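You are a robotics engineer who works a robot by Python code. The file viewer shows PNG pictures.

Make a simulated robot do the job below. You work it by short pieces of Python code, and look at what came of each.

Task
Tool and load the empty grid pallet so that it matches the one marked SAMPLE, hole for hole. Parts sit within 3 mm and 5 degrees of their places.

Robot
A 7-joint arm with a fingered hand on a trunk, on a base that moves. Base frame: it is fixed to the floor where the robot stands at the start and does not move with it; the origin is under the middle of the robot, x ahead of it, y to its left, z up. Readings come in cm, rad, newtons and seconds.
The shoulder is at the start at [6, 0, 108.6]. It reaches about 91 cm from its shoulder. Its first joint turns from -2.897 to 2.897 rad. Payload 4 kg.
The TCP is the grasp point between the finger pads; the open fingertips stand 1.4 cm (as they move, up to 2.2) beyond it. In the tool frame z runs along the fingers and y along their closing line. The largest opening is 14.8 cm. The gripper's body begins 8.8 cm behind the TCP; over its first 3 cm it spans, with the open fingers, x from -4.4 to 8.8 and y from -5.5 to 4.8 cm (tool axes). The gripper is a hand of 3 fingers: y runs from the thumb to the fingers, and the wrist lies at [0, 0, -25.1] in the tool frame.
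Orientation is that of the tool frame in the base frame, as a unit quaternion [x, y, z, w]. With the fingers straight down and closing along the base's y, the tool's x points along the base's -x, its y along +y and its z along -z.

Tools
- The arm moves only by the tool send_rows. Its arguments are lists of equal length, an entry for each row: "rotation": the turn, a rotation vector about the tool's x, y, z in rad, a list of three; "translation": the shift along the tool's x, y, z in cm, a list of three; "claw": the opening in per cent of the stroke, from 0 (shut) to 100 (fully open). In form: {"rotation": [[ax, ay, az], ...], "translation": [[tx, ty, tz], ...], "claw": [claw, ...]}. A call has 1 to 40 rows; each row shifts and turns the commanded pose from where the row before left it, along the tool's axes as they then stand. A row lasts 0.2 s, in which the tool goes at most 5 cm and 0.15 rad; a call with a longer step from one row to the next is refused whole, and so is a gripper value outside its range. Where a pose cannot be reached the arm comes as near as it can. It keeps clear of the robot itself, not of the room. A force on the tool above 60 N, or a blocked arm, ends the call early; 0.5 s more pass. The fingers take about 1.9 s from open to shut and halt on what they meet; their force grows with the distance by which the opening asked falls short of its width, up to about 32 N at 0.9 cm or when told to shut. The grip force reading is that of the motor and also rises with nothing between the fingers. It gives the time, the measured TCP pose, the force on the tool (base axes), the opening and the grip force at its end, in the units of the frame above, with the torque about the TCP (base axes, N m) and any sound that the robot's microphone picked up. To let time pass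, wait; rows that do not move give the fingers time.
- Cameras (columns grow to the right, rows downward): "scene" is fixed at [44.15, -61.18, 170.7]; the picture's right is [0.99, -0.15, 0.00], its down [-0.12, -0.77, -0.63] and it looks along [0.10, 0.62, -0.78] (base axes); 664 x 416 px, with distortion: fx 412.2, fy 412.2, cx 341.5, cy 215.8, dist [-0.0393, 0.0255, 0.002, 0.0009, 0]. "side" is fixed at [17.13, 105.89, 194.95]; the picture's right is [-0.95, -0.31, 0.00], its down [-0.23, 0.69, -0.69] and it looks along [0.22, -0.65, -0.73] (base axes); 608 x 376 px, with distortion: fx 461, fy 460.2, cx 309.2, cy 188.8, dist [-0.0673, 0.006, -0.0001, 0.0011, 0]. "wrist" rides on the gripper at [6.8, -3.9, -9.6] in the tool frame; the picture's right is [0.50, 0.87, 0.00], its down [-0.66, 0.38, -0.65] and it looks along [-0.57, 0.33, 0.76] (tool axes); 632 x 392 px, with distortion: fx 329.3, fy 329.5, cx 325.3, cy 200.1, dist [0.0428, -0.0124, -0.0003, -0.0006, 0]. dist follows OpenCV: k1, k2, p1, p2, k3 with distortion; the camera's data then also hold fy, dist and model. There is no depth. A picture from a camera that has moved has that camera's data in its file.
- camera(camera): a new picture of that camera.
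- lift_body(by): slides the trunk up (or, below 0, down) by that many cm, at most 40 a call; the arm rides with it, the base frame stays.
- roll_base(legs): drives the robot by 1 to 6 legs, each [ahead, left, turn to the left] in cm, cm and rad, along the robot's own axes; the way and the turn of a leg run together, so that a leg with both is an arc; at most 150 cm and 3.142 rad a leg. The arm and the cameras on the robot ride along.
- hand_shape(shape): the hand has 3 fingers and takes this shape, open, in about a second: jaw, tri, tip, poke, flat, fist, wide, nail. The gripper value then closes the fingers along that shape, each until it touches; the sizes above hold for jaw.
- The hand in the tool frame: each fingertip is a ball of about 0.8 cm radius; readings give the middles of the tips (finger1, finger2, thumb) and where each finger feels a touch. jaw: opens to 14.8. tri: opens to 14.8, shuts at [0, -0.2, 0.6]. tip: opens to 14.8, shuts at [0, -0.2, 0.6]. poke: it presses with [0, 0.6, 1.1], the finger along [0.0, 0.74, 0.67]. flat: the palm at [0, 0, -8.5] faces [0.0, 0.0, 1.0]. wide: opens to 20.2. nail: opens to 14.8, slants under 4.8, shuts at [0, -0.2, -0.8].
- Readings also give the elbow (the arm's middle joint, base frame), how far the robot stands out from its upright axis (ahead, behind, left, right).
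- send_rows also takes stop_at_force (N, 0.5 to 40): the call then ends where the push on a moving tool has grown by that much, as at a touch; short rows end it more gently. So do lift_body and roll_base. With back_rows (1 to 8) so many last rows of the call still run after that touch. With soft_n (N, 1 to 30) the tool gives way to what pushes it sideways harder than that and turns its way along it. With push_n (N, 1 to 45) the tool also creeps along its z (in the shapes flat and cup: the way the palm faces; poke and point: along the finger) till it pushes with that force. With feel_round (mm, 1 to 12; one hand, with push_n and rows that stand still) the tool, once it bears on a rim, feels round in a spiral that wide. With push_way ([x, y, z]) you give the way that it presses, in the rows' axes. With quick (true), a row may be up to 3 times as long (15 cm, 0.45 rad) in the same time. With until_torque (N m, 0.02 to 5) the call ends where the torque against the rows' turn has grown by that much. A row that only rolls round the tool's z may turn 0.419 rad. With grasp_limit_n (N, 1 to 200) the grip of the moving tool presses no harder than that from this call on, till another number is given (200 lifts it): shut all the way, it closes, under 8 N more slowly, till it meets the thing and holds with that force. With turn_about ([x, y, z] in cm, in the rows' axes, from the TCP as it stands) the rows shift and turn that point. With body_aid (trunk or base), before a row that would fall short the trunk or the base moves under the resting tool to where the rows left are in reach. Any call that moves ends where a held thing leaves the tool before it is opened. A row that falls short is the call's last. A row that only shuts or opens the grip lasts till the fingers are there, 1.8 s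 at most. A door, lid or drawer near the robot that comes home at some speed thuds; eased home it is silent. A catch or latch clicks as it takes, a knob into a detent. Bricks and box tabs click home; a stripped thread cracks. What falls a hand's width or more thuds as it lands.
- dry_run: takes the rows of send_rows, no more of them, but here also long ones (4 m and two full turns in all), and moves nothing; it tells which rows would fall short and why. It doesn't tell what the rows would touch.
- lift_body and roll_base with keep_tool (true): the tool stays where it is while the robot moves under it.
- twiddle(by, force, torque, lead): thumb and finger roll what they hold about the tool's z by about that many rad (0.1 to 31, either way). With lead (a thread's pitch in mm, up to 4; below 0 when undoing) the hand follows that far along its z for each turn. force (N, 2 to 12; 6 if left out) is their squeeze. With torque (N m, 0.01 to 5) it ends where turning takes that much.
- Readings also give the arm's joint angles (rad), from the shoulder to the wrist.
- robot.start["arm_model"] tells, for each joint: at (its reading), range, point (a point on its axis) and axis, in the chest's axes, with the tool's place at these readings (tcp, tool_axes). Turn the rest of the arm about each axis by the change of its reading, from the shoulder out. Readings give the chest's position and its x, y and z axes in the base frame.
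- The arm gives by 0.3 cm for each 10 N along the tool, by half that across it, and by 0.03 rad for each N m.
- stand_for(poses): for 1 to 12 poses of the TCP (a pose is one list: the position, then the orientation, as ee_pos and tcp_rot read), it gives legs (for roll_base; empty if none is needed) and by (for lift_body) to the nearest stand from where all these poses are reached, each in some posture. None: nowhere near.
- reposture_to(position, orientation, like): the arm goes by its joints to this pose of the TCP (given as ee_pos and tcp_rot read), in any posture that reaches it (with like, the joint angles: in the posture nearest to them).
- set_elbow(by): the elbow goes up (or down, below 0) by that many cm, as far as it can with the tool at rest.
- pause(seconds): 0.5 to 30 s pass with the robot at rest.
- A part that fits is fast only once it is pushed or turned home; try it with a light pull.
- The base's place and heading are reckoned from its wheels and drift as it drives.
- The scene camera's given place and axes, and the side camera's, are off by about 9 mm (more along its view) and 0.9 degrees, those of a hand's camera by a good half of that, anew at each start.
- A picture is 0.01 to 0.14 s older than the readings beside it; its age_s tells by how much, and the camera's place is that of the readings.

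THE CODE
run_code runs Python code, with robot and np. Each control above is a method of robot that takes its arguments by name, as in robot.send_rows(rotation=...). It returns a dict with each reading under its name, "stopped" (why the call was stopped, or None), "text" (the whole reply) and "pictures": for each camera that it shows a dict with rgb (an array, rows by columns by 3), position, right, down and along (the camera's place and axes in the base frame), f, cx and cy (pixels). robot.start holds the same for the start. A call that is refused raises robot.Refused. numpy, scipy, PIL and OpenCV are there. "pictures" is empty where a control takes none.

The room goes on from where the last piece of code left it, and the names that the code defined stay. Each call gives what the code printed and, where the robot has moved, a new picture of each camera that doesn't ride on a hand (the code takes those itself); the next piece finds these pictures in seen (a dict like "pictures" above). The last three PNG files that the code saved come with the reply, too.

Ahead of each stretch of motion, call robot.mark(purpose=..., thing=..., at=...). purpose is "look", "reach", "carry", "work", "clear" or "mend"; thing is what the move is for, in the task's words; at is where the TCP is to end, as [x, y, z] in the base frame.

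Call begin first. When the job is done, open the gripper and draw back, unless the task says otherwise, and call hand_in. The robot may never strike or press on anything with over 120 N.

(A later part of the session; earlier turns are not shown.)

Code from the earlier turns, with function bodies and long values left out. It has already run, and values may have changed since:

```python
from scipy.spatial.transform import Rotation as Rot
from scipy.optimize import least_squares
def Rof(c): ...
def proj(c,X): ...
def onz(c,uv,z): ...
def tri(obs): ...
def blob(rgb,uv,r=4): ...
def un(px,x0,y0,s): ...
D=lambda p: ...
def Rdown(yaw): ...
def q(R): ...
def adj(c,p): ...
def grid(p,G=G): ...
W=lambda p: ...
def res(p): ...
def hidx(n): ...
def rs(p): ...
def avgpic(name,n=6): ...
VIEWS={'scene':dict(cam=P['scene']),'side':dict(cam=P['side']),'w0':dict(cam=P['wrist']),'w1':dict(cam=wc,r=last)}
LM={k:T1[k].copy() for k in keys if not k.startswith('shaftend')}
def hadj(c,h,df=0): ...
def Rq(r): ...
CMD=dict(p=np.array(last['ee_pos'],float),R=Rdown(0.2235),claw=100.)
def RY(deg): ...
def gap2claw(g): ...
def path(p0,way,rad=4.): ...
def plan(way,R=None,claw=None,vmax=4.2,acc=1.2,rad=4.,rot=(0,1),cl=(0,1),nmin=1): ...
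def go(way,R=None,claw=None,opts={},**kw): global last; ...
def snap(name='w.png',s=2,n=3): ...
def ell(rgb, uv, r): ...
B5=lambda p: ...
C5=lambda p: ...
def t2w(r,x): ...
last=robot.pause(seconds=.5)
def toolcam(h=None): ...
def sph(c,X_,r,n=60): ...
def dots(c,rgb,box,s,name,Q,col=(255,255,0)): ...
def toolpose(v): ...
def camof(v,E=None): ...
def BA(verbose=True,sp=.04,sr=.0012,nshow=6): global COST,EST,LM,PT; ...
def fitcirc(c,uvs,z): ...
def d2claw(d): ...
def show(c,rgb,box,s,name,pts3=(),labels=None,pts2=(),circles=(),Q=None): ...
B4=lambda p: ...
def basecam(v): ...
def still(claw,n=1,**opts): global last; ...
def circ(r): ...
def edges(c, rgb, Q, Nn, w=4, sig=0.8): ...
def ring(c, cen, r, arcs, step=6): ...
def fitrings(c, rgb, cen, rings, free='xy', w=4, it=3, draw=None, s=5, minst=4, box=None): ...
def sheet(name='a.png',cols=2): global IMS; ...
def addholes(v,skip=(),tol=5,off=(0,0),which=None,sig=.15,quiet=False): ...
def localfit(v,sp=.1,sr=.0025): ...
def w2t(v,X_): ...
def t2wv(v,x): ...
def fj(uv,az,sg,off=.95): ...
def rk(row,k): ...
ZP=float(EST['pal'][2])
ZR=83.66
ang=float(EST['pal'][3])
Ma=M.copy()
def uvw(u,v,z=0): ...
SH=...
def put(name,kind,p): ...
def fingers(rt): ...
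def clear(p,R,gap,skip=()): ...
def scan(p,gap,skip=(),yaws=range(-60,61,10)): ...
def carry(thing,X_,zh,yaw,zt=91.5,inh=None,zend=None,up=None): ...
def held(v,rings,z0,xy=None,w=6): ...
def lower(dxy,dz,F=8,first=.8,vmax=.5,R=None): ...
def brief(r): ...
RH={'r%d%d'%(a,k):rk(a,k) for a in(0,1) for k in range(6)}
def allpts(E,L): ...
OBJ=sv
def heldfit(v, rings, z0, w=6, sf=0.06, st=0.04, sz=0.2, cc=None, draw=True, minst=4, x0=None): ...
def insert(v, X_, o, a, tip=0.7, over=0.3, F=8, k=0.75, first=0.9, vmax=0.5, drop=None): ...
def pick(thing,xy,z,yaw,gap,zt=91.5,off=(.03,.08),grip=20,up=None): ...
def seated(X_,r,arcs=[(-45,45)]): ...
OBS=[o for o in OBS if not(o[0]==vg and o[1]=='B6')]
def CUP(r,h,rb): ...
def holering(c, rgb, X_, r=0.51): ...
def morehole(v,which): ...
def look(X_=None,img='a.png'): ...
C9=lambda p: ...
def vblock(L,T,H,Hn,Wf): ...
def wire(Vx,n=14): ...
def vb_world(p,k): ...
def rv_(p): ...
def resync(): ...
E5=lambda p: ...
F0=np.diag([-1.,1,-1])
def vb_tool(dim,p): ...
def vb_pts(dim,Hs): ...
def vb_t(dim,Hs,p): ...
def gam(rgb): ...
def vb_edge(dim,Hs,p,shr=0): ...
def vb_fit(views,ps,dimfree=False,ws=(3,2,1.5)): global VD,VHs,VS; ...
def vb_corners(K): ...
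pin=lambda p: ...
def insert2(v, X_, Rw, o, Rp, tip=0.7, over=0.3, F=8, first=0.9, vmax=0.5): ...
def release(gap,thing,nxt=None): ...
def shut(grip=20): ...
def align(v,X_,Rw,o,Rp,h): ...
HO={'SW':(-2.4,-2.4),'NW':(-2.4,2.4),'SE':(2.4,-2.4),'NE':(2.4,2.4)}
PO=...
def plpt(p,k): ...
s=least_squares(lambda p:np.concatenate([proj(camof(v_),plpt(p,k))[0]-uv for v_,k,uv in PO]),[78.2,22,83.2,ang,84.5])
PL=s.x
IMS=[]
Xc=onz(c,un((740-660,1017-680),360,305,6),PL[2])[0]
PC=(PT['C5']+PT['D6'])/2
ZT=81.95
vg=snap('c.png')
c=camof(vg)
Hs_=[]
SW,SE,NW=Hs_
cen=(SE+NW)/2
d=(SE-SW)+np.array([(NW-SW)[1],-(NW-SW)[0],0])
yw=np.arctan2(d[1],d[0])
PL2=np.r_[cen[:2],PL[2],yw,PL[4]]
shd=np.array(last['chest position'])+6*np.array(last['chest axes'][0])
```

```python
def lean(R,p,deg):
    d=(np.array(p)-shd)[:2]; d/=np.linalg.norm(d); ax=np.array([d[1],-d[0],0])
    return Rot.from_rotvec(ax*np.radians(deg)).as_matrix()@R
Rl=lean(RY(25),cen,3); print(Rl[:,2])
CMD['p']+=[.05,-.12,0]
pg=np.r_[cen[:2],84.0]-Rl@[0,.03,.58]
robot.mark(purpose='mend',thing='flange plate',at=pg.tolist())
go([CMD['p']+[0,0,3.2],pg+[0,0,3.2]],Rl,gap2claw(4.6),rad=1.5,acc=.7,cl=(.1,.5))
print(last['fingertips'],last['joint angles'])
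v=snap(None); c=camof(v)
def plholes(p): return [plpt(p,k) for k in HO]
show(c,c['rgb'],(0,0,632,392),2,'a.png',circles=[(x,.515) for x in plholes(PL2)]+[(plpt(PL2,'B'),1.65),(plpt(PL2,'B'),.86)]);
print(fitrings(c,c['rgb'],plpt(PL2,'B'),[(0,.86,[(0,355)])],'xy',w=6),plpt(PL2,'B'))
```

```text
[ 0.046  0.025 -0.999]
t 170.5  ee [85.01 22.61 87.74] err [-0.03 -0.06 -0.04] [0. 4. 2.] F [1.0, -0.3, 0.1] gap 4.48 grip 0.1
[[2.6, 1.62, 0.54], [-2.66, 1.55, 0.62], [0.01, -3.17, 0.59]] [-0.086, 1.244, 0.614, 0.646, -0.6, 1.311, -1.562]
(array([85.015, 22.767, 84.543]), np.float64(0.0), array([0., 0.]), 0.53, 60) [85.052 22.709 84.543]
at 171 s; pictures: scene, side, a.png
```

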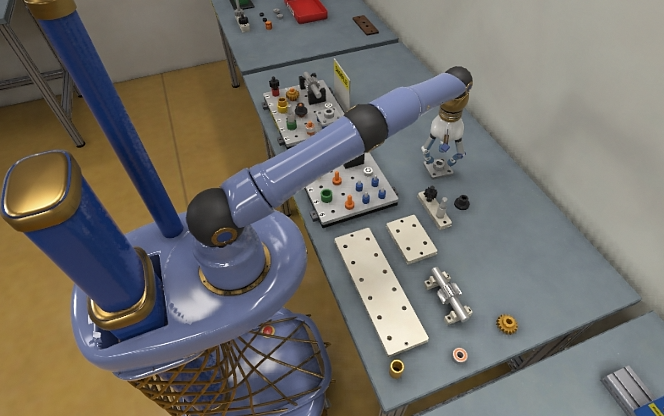

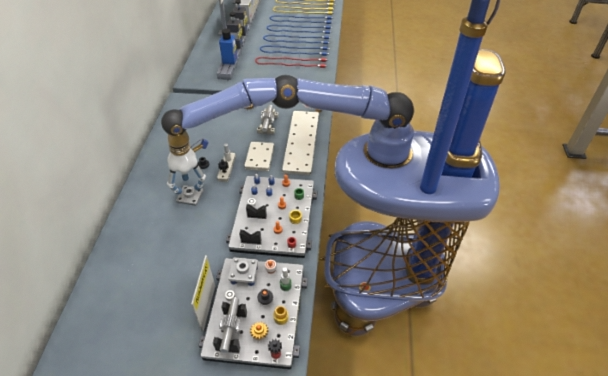

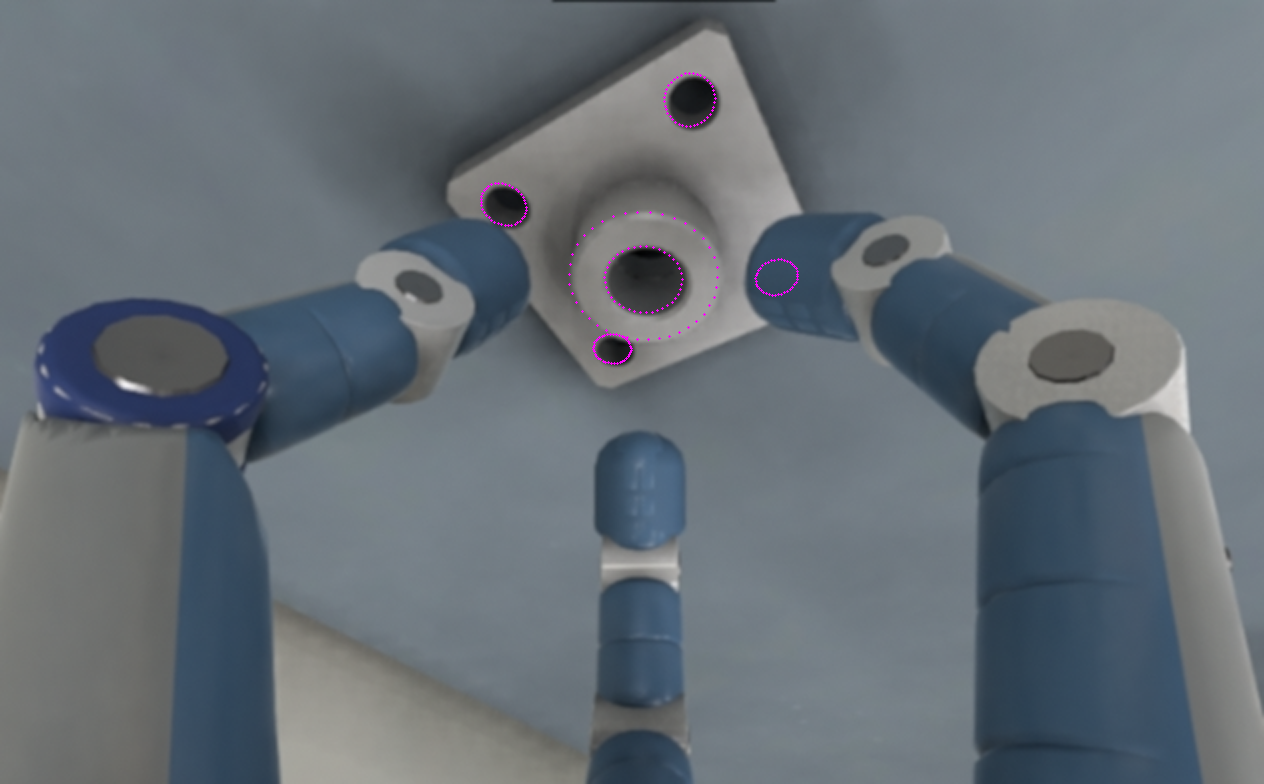

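```python
go([CMD['p']+[-.03,.05,-3.2]],acc=.5,vmax=1.)
v=snap(None); c=camof(v)
f=fitrings(c,c['rgb'],plpt(PL2,'B'),[(0,.9,[(0,355)])],'xy',w=6); print(w2t(v,f[0]),last['fingertips'])
still(gap2claw(2.6),grasp_limit_n=5); print(last['fingertips'],last.get('touch'),circ(last))
v=snap(None); c=camof(v)
show(c,c['rgb'],(0,0,632,392),2,'a.png',circles=[(x,.515) for x in plholes(PL2)]+[(plpt(PL2,'B'),1.65),(plpt(PL2,'B'),.86)]);
```

```text
t 172.0  ee [84.84 22.67 84.52] err [-0.17 -0.05 -0.06] [0. 4. 2.] F [-0.7, 1.0, 1.3] gap 4.54 grip 0.0
[-0.082  0.029  0.072] [[2.6, 1.62, 0.54], [-2.66, 1.55, 0.62], [0.01, -3.17, 0.59]]
t 173.0  ee [84.93 22.8  84.55] err [-0.08  0.08 -0.03] [0. 4. 2.] F [-0.4, -0.5, 0.5] gap 3.13 grip 5.0
[[2.02, 1.09, 0.65], [-1.99, 1.2, 0.65], [0.04, -2.26, 0.59]] [[1.55, 0.91, 0.58], [-1.47, 0.81, 0.46], [-0.04, -1.67, 0.57]] (array([-0.016,  0.033,  0.63 ]), np.float64(1.4936122020482852))
at 173 s; pictures: scene, side, a.png
```

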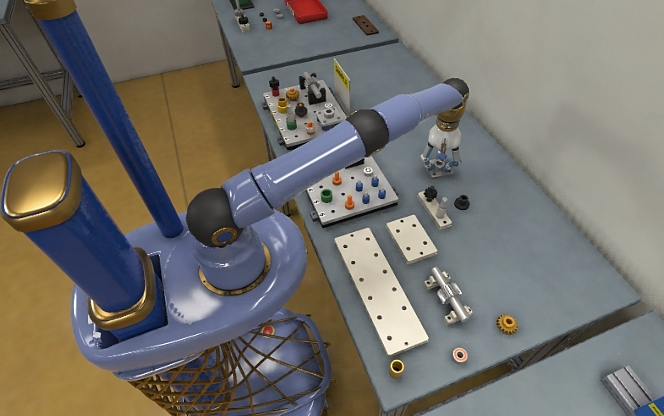

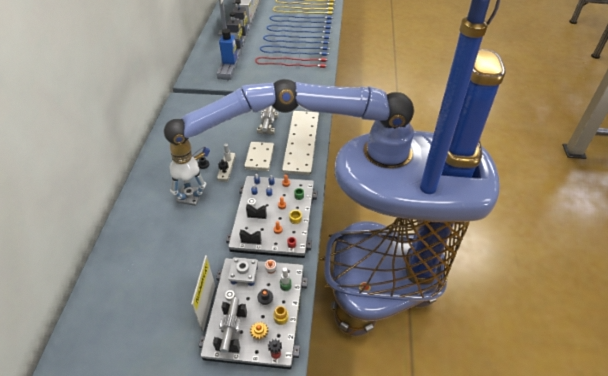

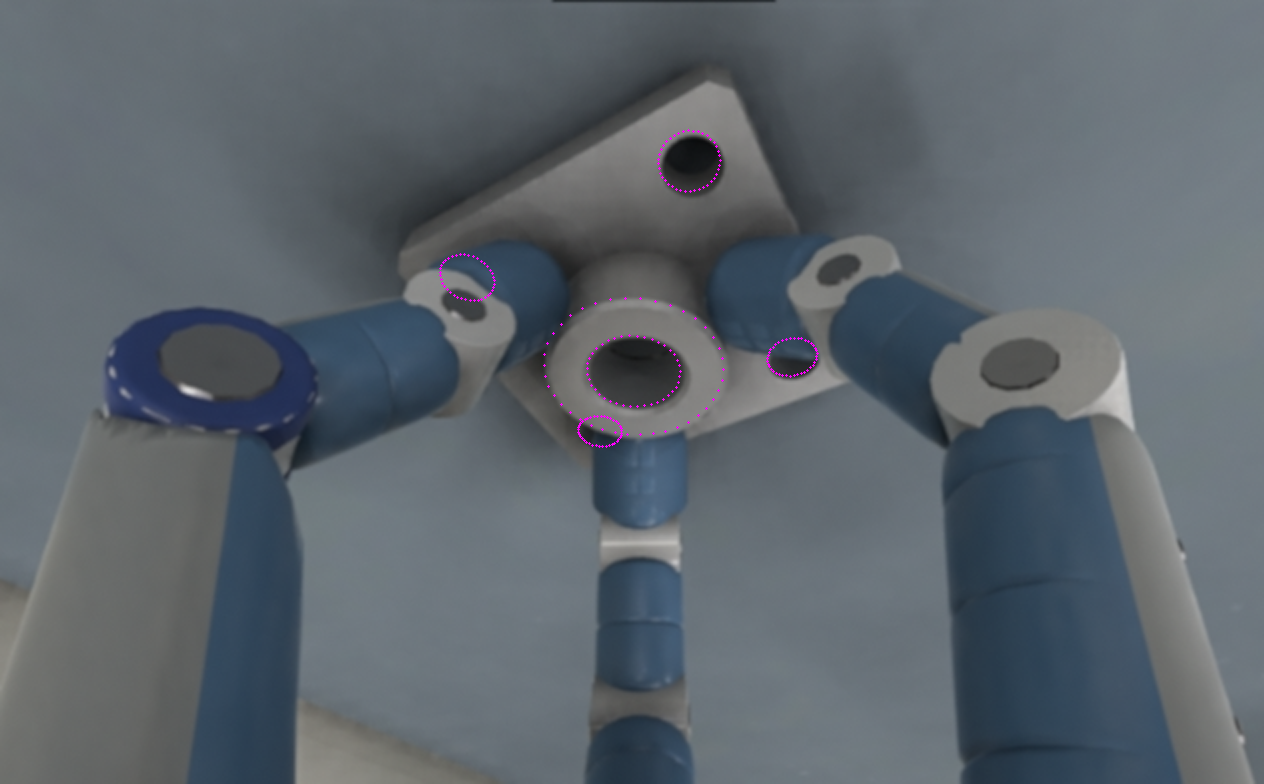

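```python
vg=v
still(gap2claw(2.6),grasp_limit_n=9); print(last['fingertips'],last.get('touch'),circ(last))
assert 2.7<last['finger_gap']<3.3 and np.linalg.norm(circ(last)[0][:2])<.25
Rn=Rot.from_euler('z',ang-PL2[3]).as_matrix()@CMD['R']
seatP=PC+[0,0,1.85]; oin=w2t(vg,np.r_[PL2[:2],PL2[2]-1.0]); print('plate bottom in tool',oin)
hp=seatP+[0,0,2.7]-Rn@oin; p0=CMD['p']
robot.mark(purpose='carry',thing='flange plate onto the four posts',at=(hp-[0,0,2.7]).tolist())
inw=(hp-p0)*[1,1,0]; inw/=np.linalg.norm(inw)
go([p0+[0,0,3.],p0+inw*8+[0,0,8.2],[hp[0],hp[1],92.8],hp],Rn,rad=[1.5,3,2],acc=.7,vmax=3.2,rot=(.25,.85))
print(last['fingertips'],last.get('touch'),circ(last))
v=look(seatP)
```

```text
t 173.5  ee [84.93 22.81 84.56] err [-0.08  0.09 -0.02] [-2.  3.  2.] F [-0.1, -0.8, 1.1] gap 3.03 grip 9.7
[[2.02, 1.09, 0.65], [-1.89, 1.05, 0.58], [0.04, -2.26, 0.59]] [[1.47, 0.92, 0.6], [-1.49, 0.78, 0.46], [-0.01, -1.68, 0.52]] (array([ 0.076, -0.021,  0.607]), np.float64(1.4390520964697144))
plate bottom in tool [ 0.098 -0.044  2.564]
t 176.6  ee [62.22 14.1  91.89] err [-0.07  0.11 -0.03] [-2.  3. -2.] F [0.0, -0.5, -0.7] gap 3.13 grip 9.0
[[1.85, 1.02, 0.49], [-1.89, 1.11, 0.51], [0.08, -2.31, 0.53]] [[1.39, 0.85, 0.58], [-1.47, 0.8, 0.5], [-0.02, -1.77, 0.41]] (array([-0.048, -0.106,  0.51 ]), np.float64(1.4072680685221546))
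local w43 2 [-0.   -0.02  0.05  0.38  0.78 -0.41] max px 0.03
local w43 3 [ 0.   -0.02  0.03  0.63  1.15  0.08] max px 0.08
w43 target in tool [ 0.154 -0.068  5.209]
at 177 s; pictures: scene, side, a.png
```

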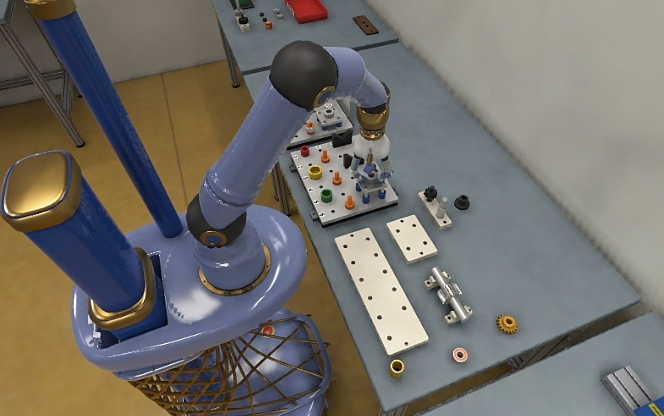

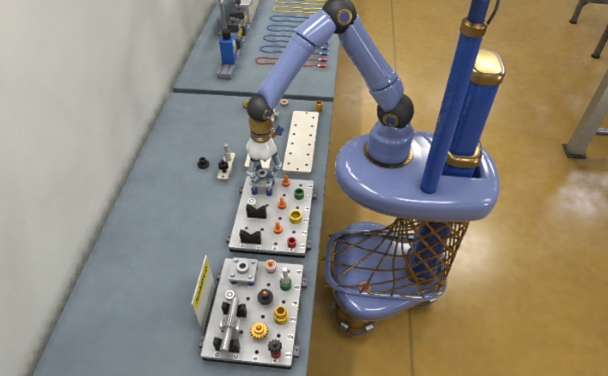

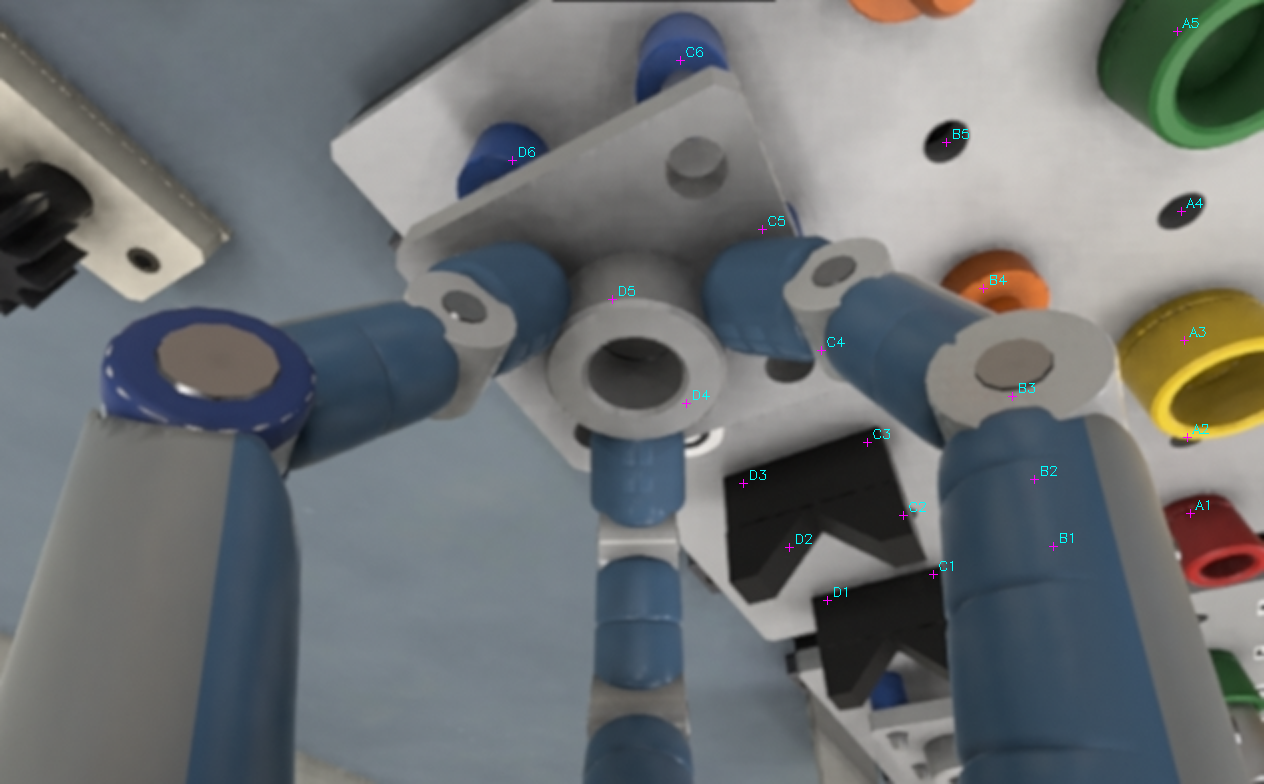

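```python
def arc(cen,r,a0,a1,n):
    t=np.radians(np.linspace(a0,a1,n)); return np.array(cen)+r*np.c_[np.cos(t),np.sin(t),0*t],np.c_[-np.sin(t),np.cos(t),0*t]
def seg(a,b,n):
    a,b=np.array(a,float),np.array(b,float); return a+np.linspace(0,1,n)[:,None]*(b-a),np.tile((b-a)/np.linalg.norm(b-a),(n,1))
def modelfit(v,model,o,Rp,dim,freedim=False,ws=(5,3,2),prior=None,pre=lambda x:x,box=None,minst=3,s=4):
    # model(dim) gives points and tangents in a z-up part frame; Rp maps that frame into the tool frame
    G_=pre(VIEWS[v]['cam']['rgb']); ct=toolcam(); x=np.r_[o,0,0,0,dim]; m=np.r_[np.ones(6,bool),np.zeros(len(dim),bool)|freedim]
    def ed(x):
        Q,T_=map(np.vstack,zip(*model(x[6:]))); Rm=Rot.from_rotvec(x[3:6]).as_matrix()@Rp; return Q@Rm.T+x[:3],T_@Rm.T
    for w_ in ws:
        Q,T_=ed(x); tg=proj(ct,Q+.01*T_)-proj(ct,Q); nn=np.c_[tg[:,1],-tg[:,0]]; nn/=np.linalg.norm(nn,axis=1)[:,None]
        e,st=edges(ct,G_,Q,nn,w_); ok=st>minst; fs=max(.4,w_/5)
        def f(y):
            z=x.copy(); z[m]=y; r=((proj(ct,ed(z)[0])-e)*nn).sum(1)[ok]; r=np.sign(r)*fs*np.sqrt(np.log1p((r/fs)**2))
            return np.r_[r,prior(z) if prior else []]
        so=least_squares(f,x[m],x_scale='jac'); x[m]=so.x
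    uv=proj(ct,ed(x)[0]); IMS.append(show(ct,G_,box or (*(uv.min(0)-20),*(uv.max(0)+20)),s,None,Q=ed(x)[0]))
    print(v,'o',x[:3],'turn',np.degrees(x[3:6]).round(1),'dim',x[6:],'med',np.median(np.abs(so.fun)).round(2),ok.sum(),'/',len(ok))
    return x[:3],Rot.from_rotvec(x[3:6]).as_matrix()@Rp,x[6:]
def plate_model(d):
    a,hb,rb=d
    return [arc([-2.4,-2.4,1],.515,0,350,30),arc([-2.4,2.4,1],.515,20,150,14),arc([2.4,2.4,1],.515,-60,10,6),arc([0,0,1+hb],rb,0,350,30),seg([-2.8,-a,1],[2.8,-a,1],20),seg([-a,-2.8,1],[-a,-.2,1],10),seg([-1.5,a,1],[.8,a,1],10),seg([a,1,1],[a,2.8,1],8)]
def w2tR(v,Rw): return Rof(toolcam()).T@Rof(camof(v))@Rw
Rz=lambda a:Rot.from_euler('z',a).as_matrix()
IMS=[]; o1,R1,dm=modelfit(vg,plate_model,oin,w2tR(vg,Rz(PL2[3])),[3.45,1.64,.88],True)
o2,R2,_=modelfit(v,plate_model,o1,R1,dm); sheet('b.png')
print('plate in world',t2wv(v,o2)-seatP,np.degrees(Rot.from_matrix(w2tR(v,Rz(ang)).T@R2).as_rotvec()))
c=camof(v)
for n in('C6','D6'): print(n,fitrings(c,c['rgb'],PT[n],[(0,1,[(-80,80)])],'xy',w=3)[0]-PT[n])
```

```text
w42 o [0.088 0.017 2.5  ] turn [0.5 0.4 0.1] dim [3.508 1.549 0.894] med 0.12 123 / 128
w43 o [ 0.039 -0.006  2.501] turn [ 0.2 -0.7  1.7] dim [3.508 1.549 0.894] med 0.15 120 / 128
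plate in world [-0.063  0.051  2.71 ] [-0.397 -0.415 -2.059]
C6 [-0.014  0.049  0.   ]
D6 [-0.005  0.064  0.   ]
at 177 s; pictures: b.png
```

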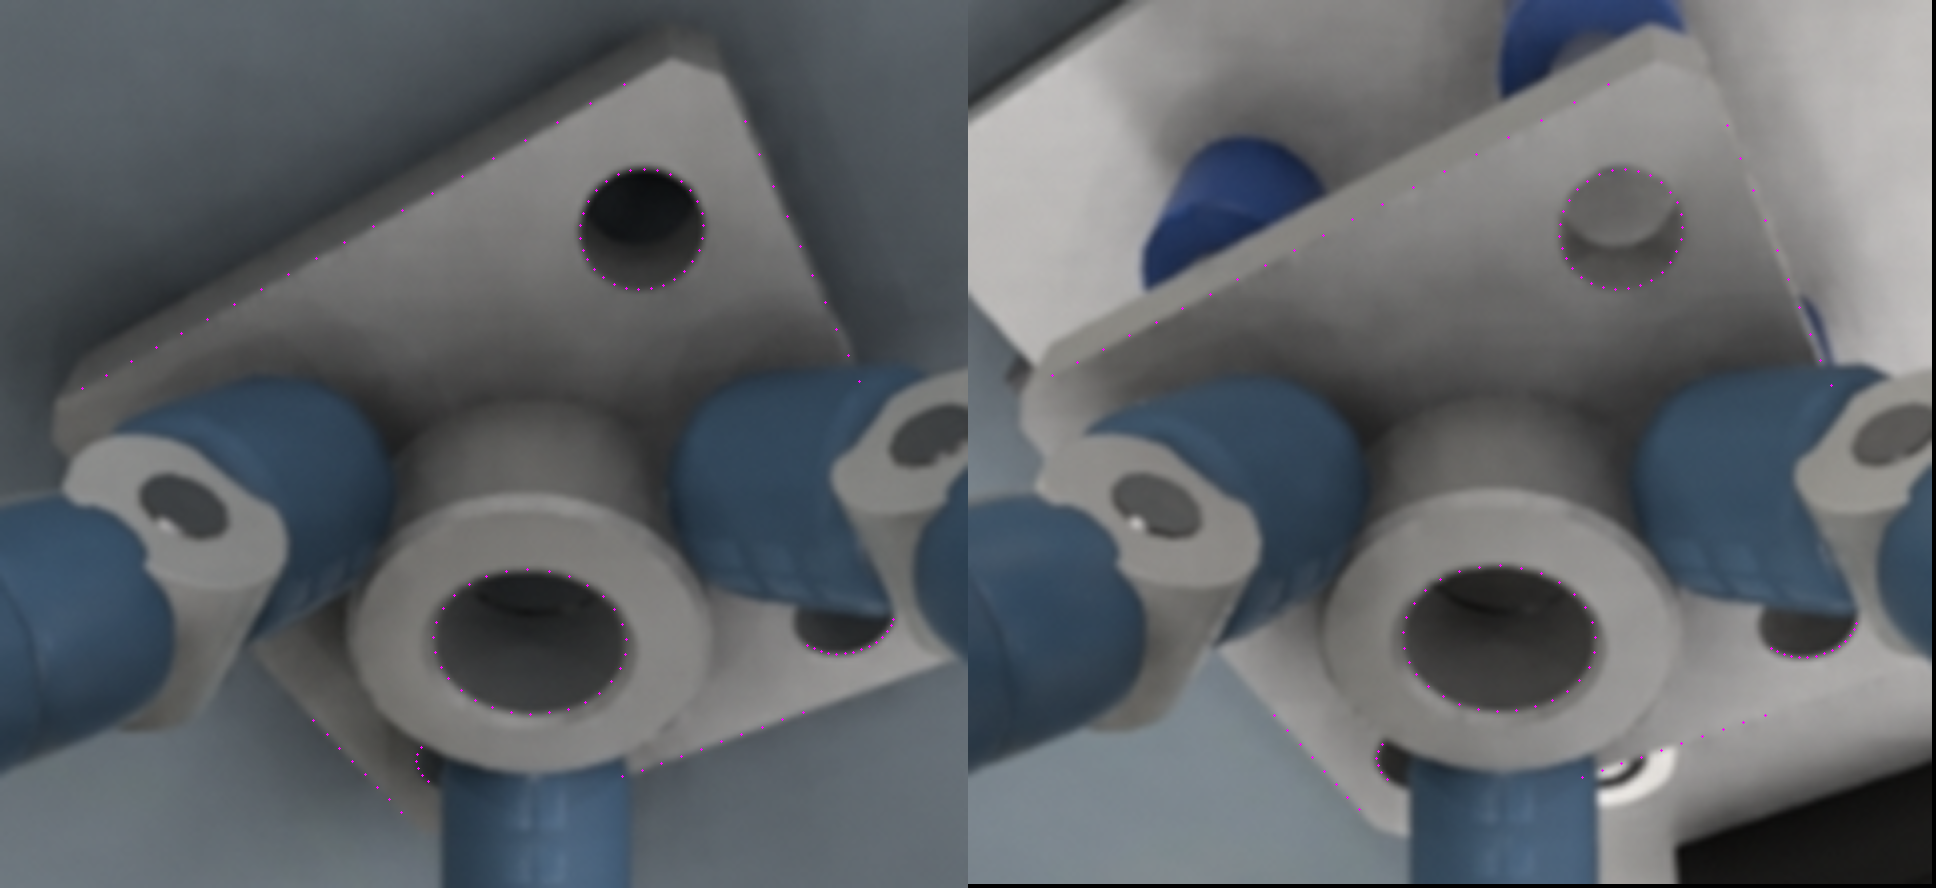

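```python
s_=insert2(v,seatP,RY(0),o2,R2@F0,first=.55,F=6,vmax=.4,over=.25)
v=look(seatP); IMS=[]; o3,R3,_=modelfit(v,plate_model,o2,R2,dm); IMS=[]
print('plate in world',t2wv(v,o3)-seatP,np.degrees(Rot.from_matrix(w2tR(v,Rz(ang)).T@R3).as_rotvec()))
```

```text
side [-0.02 -0.11  0.  ] turn deg [-0.6  0.1 -2. ] expect 2.71
t 179.2 STOP stopped in row 9: the force on the tool changed by as much as was aske ee [62.32 14.06 89.38] err [-0.08  0.13  0.42] [ 0.  1. -1.] F [-0.9, 0.7, 0.1] gap 3.18 grip 8.7
went 2.51 short by 0.2 torque [0.0, 0.0, 0.0]
local w44 2 [-0.02  0.02 -0.08  0.38 -0.43  2.48] max px 0.07
local w44 3 [-0.02  0.02 -0.08  0.47 -0.35  2.36] max px 0.08
w44 target in tool [ 0.11  -0.024  2.567]
w44 o [ 0.067 -0.033  2.463] turn [ 0.2  0.6 -0.3] dim [3.508 1.549 0.894] med 0.21 107 / 128
plate in world [0.033 0.021 0.106] [-0.422  0.239  0.35 ]
at 179 s; pictures: scene, side, a.png
```

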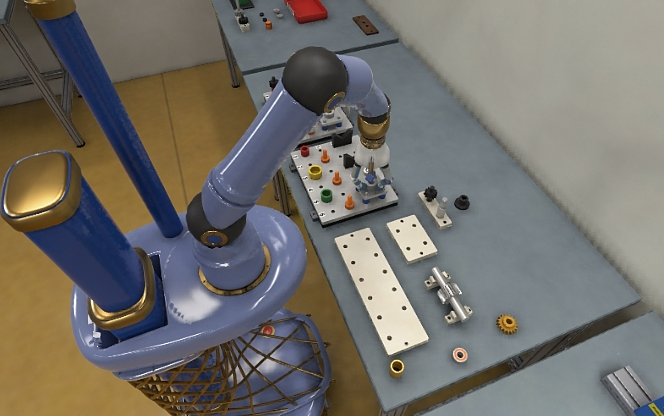

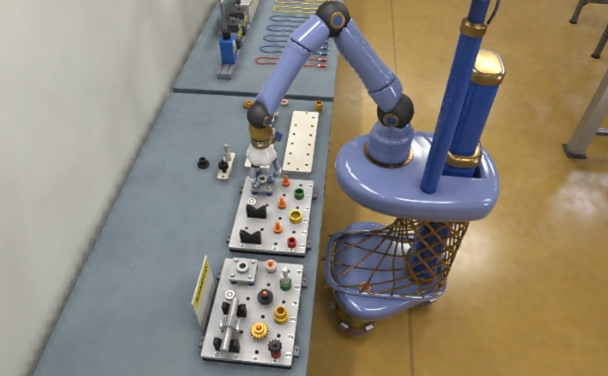

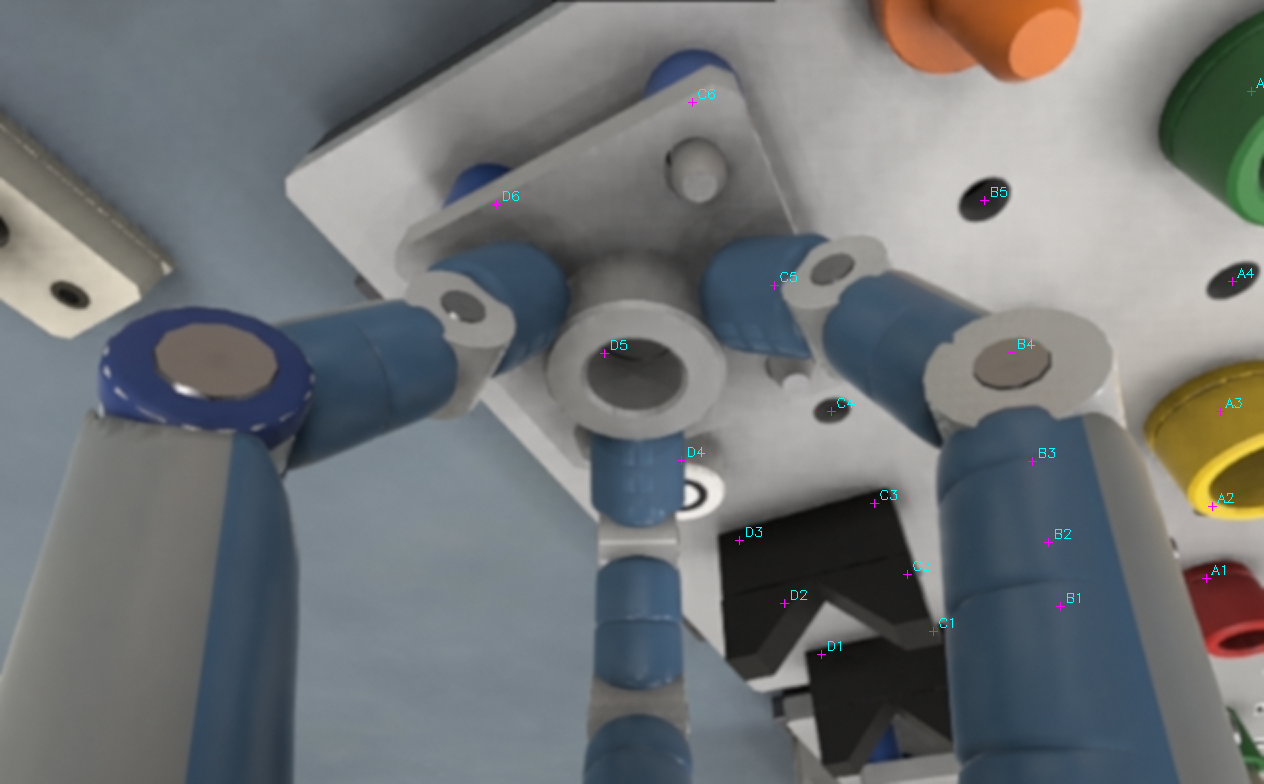

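```python
OBJ['plate']=[('b',*PC[:2],np.array([3.5,3.5]),ZP+2.85,ang),('c',*PC[:2],1.7,ZP+4.5)]
# refine the sample's pose from close views of its holes and feet
c=camof('w26'); e=onz(c,blob(c['rgb'],W((571,637)),8),ZP)[0]; print('sA6',e-PT['sA6'])
for v_ in('w13','w23','w26','w12'):
    c=camof(v_); f=fitrings(c,c['rgb'],PT['sB6'],[(0,1.3,[(-60,60)])],'xy',w=5); print(v_,'sB6',f[0]-PT['sB6'],f[3:])
IMS=[]; c=camof('w23'); sb=fitrings(c,c['rgb'],PT['sB6'],[(0,1.3,[(-60,60)])],'xy',w=5)[0]; ds=sb-PT['sB6']
def zr_(c,cen,h,r,arcs,w=5,nm=''):
    f=fitrings(c,c['rgb'],np.array(cen)+[0,0,h],[(0,r,arcs)],'zr',w=w,draw='',s=4); print(nm,'h',round(f[0][2]-cen[2],2),'r',round(r+f[1],2),f[3:])
zr_(c,sb,1.2,1.5,[(-50,50)],nm='bearing bottom'); zr_(c,sb,2.6,1.27,[(-130,130)],nm='orange ring')
s4=PT['sB4']+ds
zr_(c,s4,1.2,2.,[(-70,70)],nm='flange bottom'); zr_(c,s4,2.0,2.,[(80,130),(230,280)],nm='flange top'); zr_(c,s4,4.3,1.1,[(80,280)],nm='hub top')
sheet('a.png',3)
c=camof('w1'); IMS=[show(c,c['rgb'],(130,130,195,255),7,None),show(c,c['rgb'],(180,35,245,105),7,None)]
c=camof('w32'); IMS.append(show(c,c['rgb'],(250,265,460,392),4,None)); c=camof('w35'); IMS.append(show(c,c['rgb'],(160,250,280,392),4,None))
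sheet('b.png',2)
```

```text
sA6 [0.043 0.016 0.   ]
w13 sB6 [0.022 0.128 0.   ] (0.16, 18)
w23 sB6 [0.035 0.083 0.   ] (0.17, 21)
w26 sB6 [0.009 0.127 0.   ] (0.12, 19)
w12 sB6 [0.041 0.106 0.   ] (0.08, 21)
bearing bottom h 1.17 r 1.52 (0.09, 17)
orange ring h 2.77 r 1.28 (0.11, 41)
flange bottom h 1.12 r 1.94 (0.32, 24)
flange top h 1.96 r 2.06 (0.13, 18)
hub top h 4.11 r 1.16 (0.4, 25)
at 179 s; pictures: a.png, b.png
```

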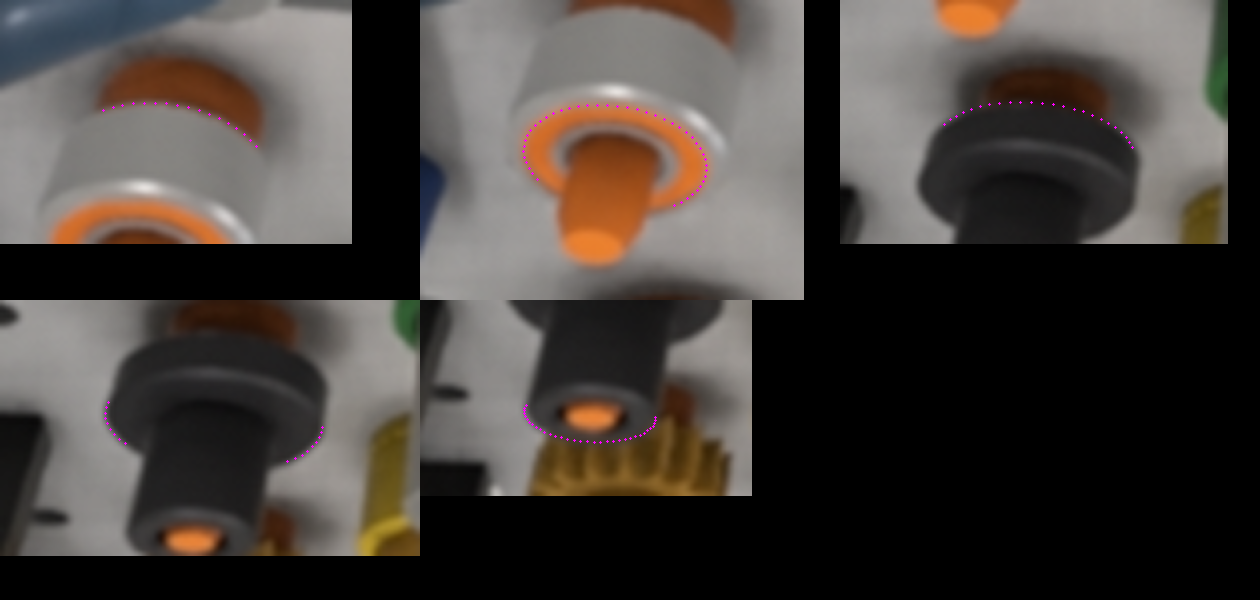

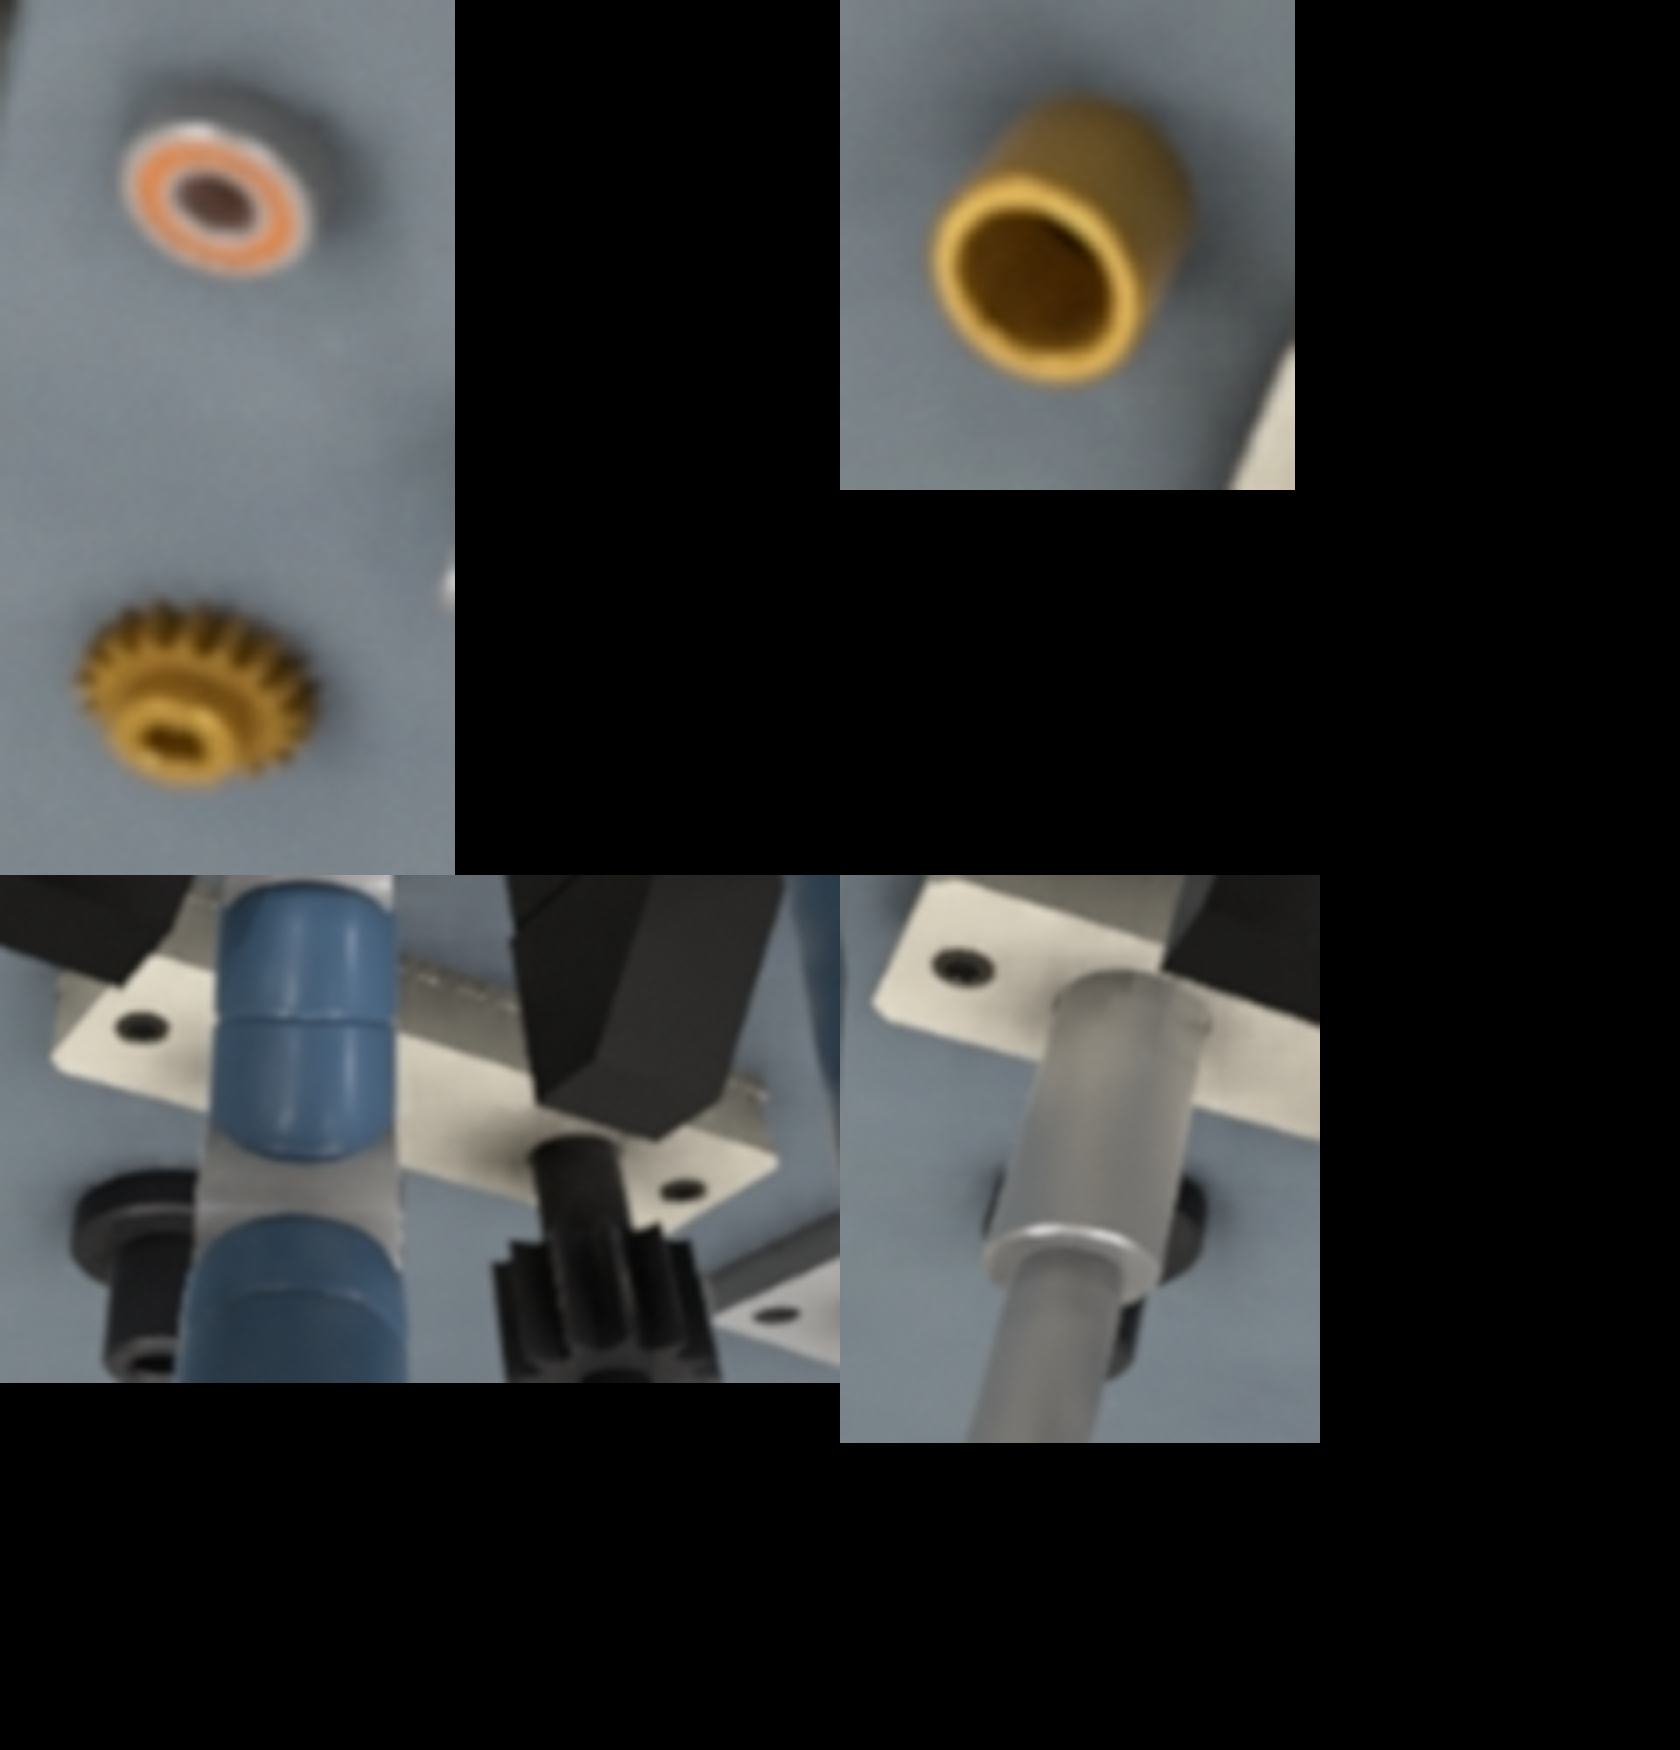

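```python
sv=dict(OBJ); Y=range(-50,81,10)
SH.update(bearing=[(1.55,2.8),(.6,4.15)],gear=[(2.3,2.3),(1.3,3.3),(.6,4.15)],flange=[(2.,2.),(1.15,4.2)],bushin=[(1.9,2.3),(1.45,4.1)],stepin=[(1.6,2.3),(1.1,4.6),(.75,8.)],pinin=[(1.3,2.3),(1.6,5.2),(.6,6.6)])
for n,kind,h_,z_,g_ in [('or3','bearing','B6',2.8,4.),('or1','gear','B2',3.6,3.5),('or2','flange','B4',3.7,3.3),('yellow','bushin','A3',3.9,3.8),('red','pinin','A1',4.7,4.),('green','stepin','A5',4.4,3.2)]:
    print(kind); scan(PT[h_]+[0,0,z_],g_,[n],Y); put(n,kind,PT[h_])
OBJ=sv
def approach(thing,xy,z,R,gap,h=3.2,zt=92.,up=None):
    p=np.r_[xy[0],xy[1],z]-R@np.r_[0,.03,0]; p0=CMD['p']
    robot.mark(purpose='reach',thing=thing,at=p.tolist())
    go([[p0[0],p0[1],max(up or zt,p0[2])],[p[0],p[1],max(zt,z+h)],p+[0,0,h]],R,gap2claw(gap),rad=2.5,acc=1.,rot=(.15,.85),cl=(.2,.6))
    if last['stopped']: raise RuntimeError('stopped')
    v=snap('c.png'); return v
release(4.1,'flange plate')
print(last['fingertips'],last.get('touch'))
bp=LM['bearing_top'].copy(); c=camof('w1'); bp=fitrings(c,c['rgb'],np.r_[bp[:2],ZT+1.6],[(0,1.28,[(0,355)])],'xy',w=3)[0]; print(bp)
v=approach('bearing',bp,83.6,RY(30),4.6,zt=92,up=93.)
c=camof(v); IMS=[]
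f=fitrings(c,c['rgb'],bp,[(0,1.28,[(0,355)]),(0,.87,[(0,355)])],'xy',w=7,draw=''); print(f)
f2=fitrings(c,c['rgb'],f[0],[(0,1.28,[(0,355)])],'xyr',w=3); print(f2)
print(fitrings(c,c['rgb'],f[0],[(0,.65,[(0,355)])],'r',w=3,draw=''))
print('two views',tri([(c,proj(c,f2[0])[0]),(camof('w1'),proj(camof('w1'),bp)[0])]))
sheet('b.png')
```

```text
bearing
-50:-0.5plate  -40:-0.7plate  -30:-0.8bl3  -20:-0.7plate  -10:-0.6plate  0:-0.3plate  10:-0.1plate  20:0.3plate  30:0.8plate  40:1.2  50:0.7plate  60:0.1plate  70:-0.2plate  80:-0.3plate
gear
-50:1.5  -40:1.6  -30:1.7  -20:1.7  -10:1.5  0:0.9V2  10:0.5V2  20:0.6V2  30:1.0  40:1.1  50:1.1  60:1.3  70:1.3  80:1.3
flange
-50:1.9  -40:1.8  -30:1.5  -20:1.4  -10:1.4  0:0.9V1  10:0.6V1  20:0.7V1  30:1.1  40:1.7  50:1.7  60:1.7  70:1.6  80:1.6
bushin
-50:1.3  -40:2.0  -30:2.2  -20:1.8  -10:1.5  0:1.2  10:1.0  20:1.0  30:1.2  40:1.2  50:1.2  60:1.4  70:1.8  80:2.3
pinin
-50:1.9  -40:2.2  -30:2.6  -20:3.0  -10:3.0  0:2.6  10:2.2  20:1.9  30:1.7  40:1.6  50:1.6  60:1.7  70:1.9  80:2.2
stepin
-50:2.2  -40:2.6  -30:2.9  -20:2.2  -10:1.7  0:1.2  10:1.0  20:1.0  30:1.2  40:1.7  50:2.1  60:2.2  70:2.5  80:2.8
t 180.7  ee [62.3  14.03 89.39] err [-0.1   0.1   0.06] [ 0.  1. -1.] F [-0.9, 0.0, 1.1] gap 4.24 grip 0.0
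[[2.45, 1.32, 0.56], [-2.28, 1.29, 0.56], [-0.03, -2.81, 0.48]] [None, None, [-0.53, -3.3, 1.04]]
[ 73.052 -33.126  83.55 ]
t 184.6  ee [ 72.97 -33.25  86.85] err [-0.1  -0.1   0.05] [2. 1. 0.] F [0.0, -0.9, -0.8] gap 4.45 grip 0.1
(array([ 72.949, -33.027,  83.55 ]), np.float64(0.0), array([0., 0.]), 1.36, 93)
(array([ 72.924, -32.996,  83.55 ]), np.float64(0.06700583503379248), array([0., 0.]), 0.33, 30)
(array([ 72.949, -33.027,  83.55 ]), np.float64(0.09558176009448768), array([0., 0.]), 0.46, 35)
two views (array([ 72.882, -33.126,  83.752]), [np.float64(0.24043841316095904), np.float64(0.08797318725977653)])
at 185 s; pictures: scene, side, c.png, b.png
```

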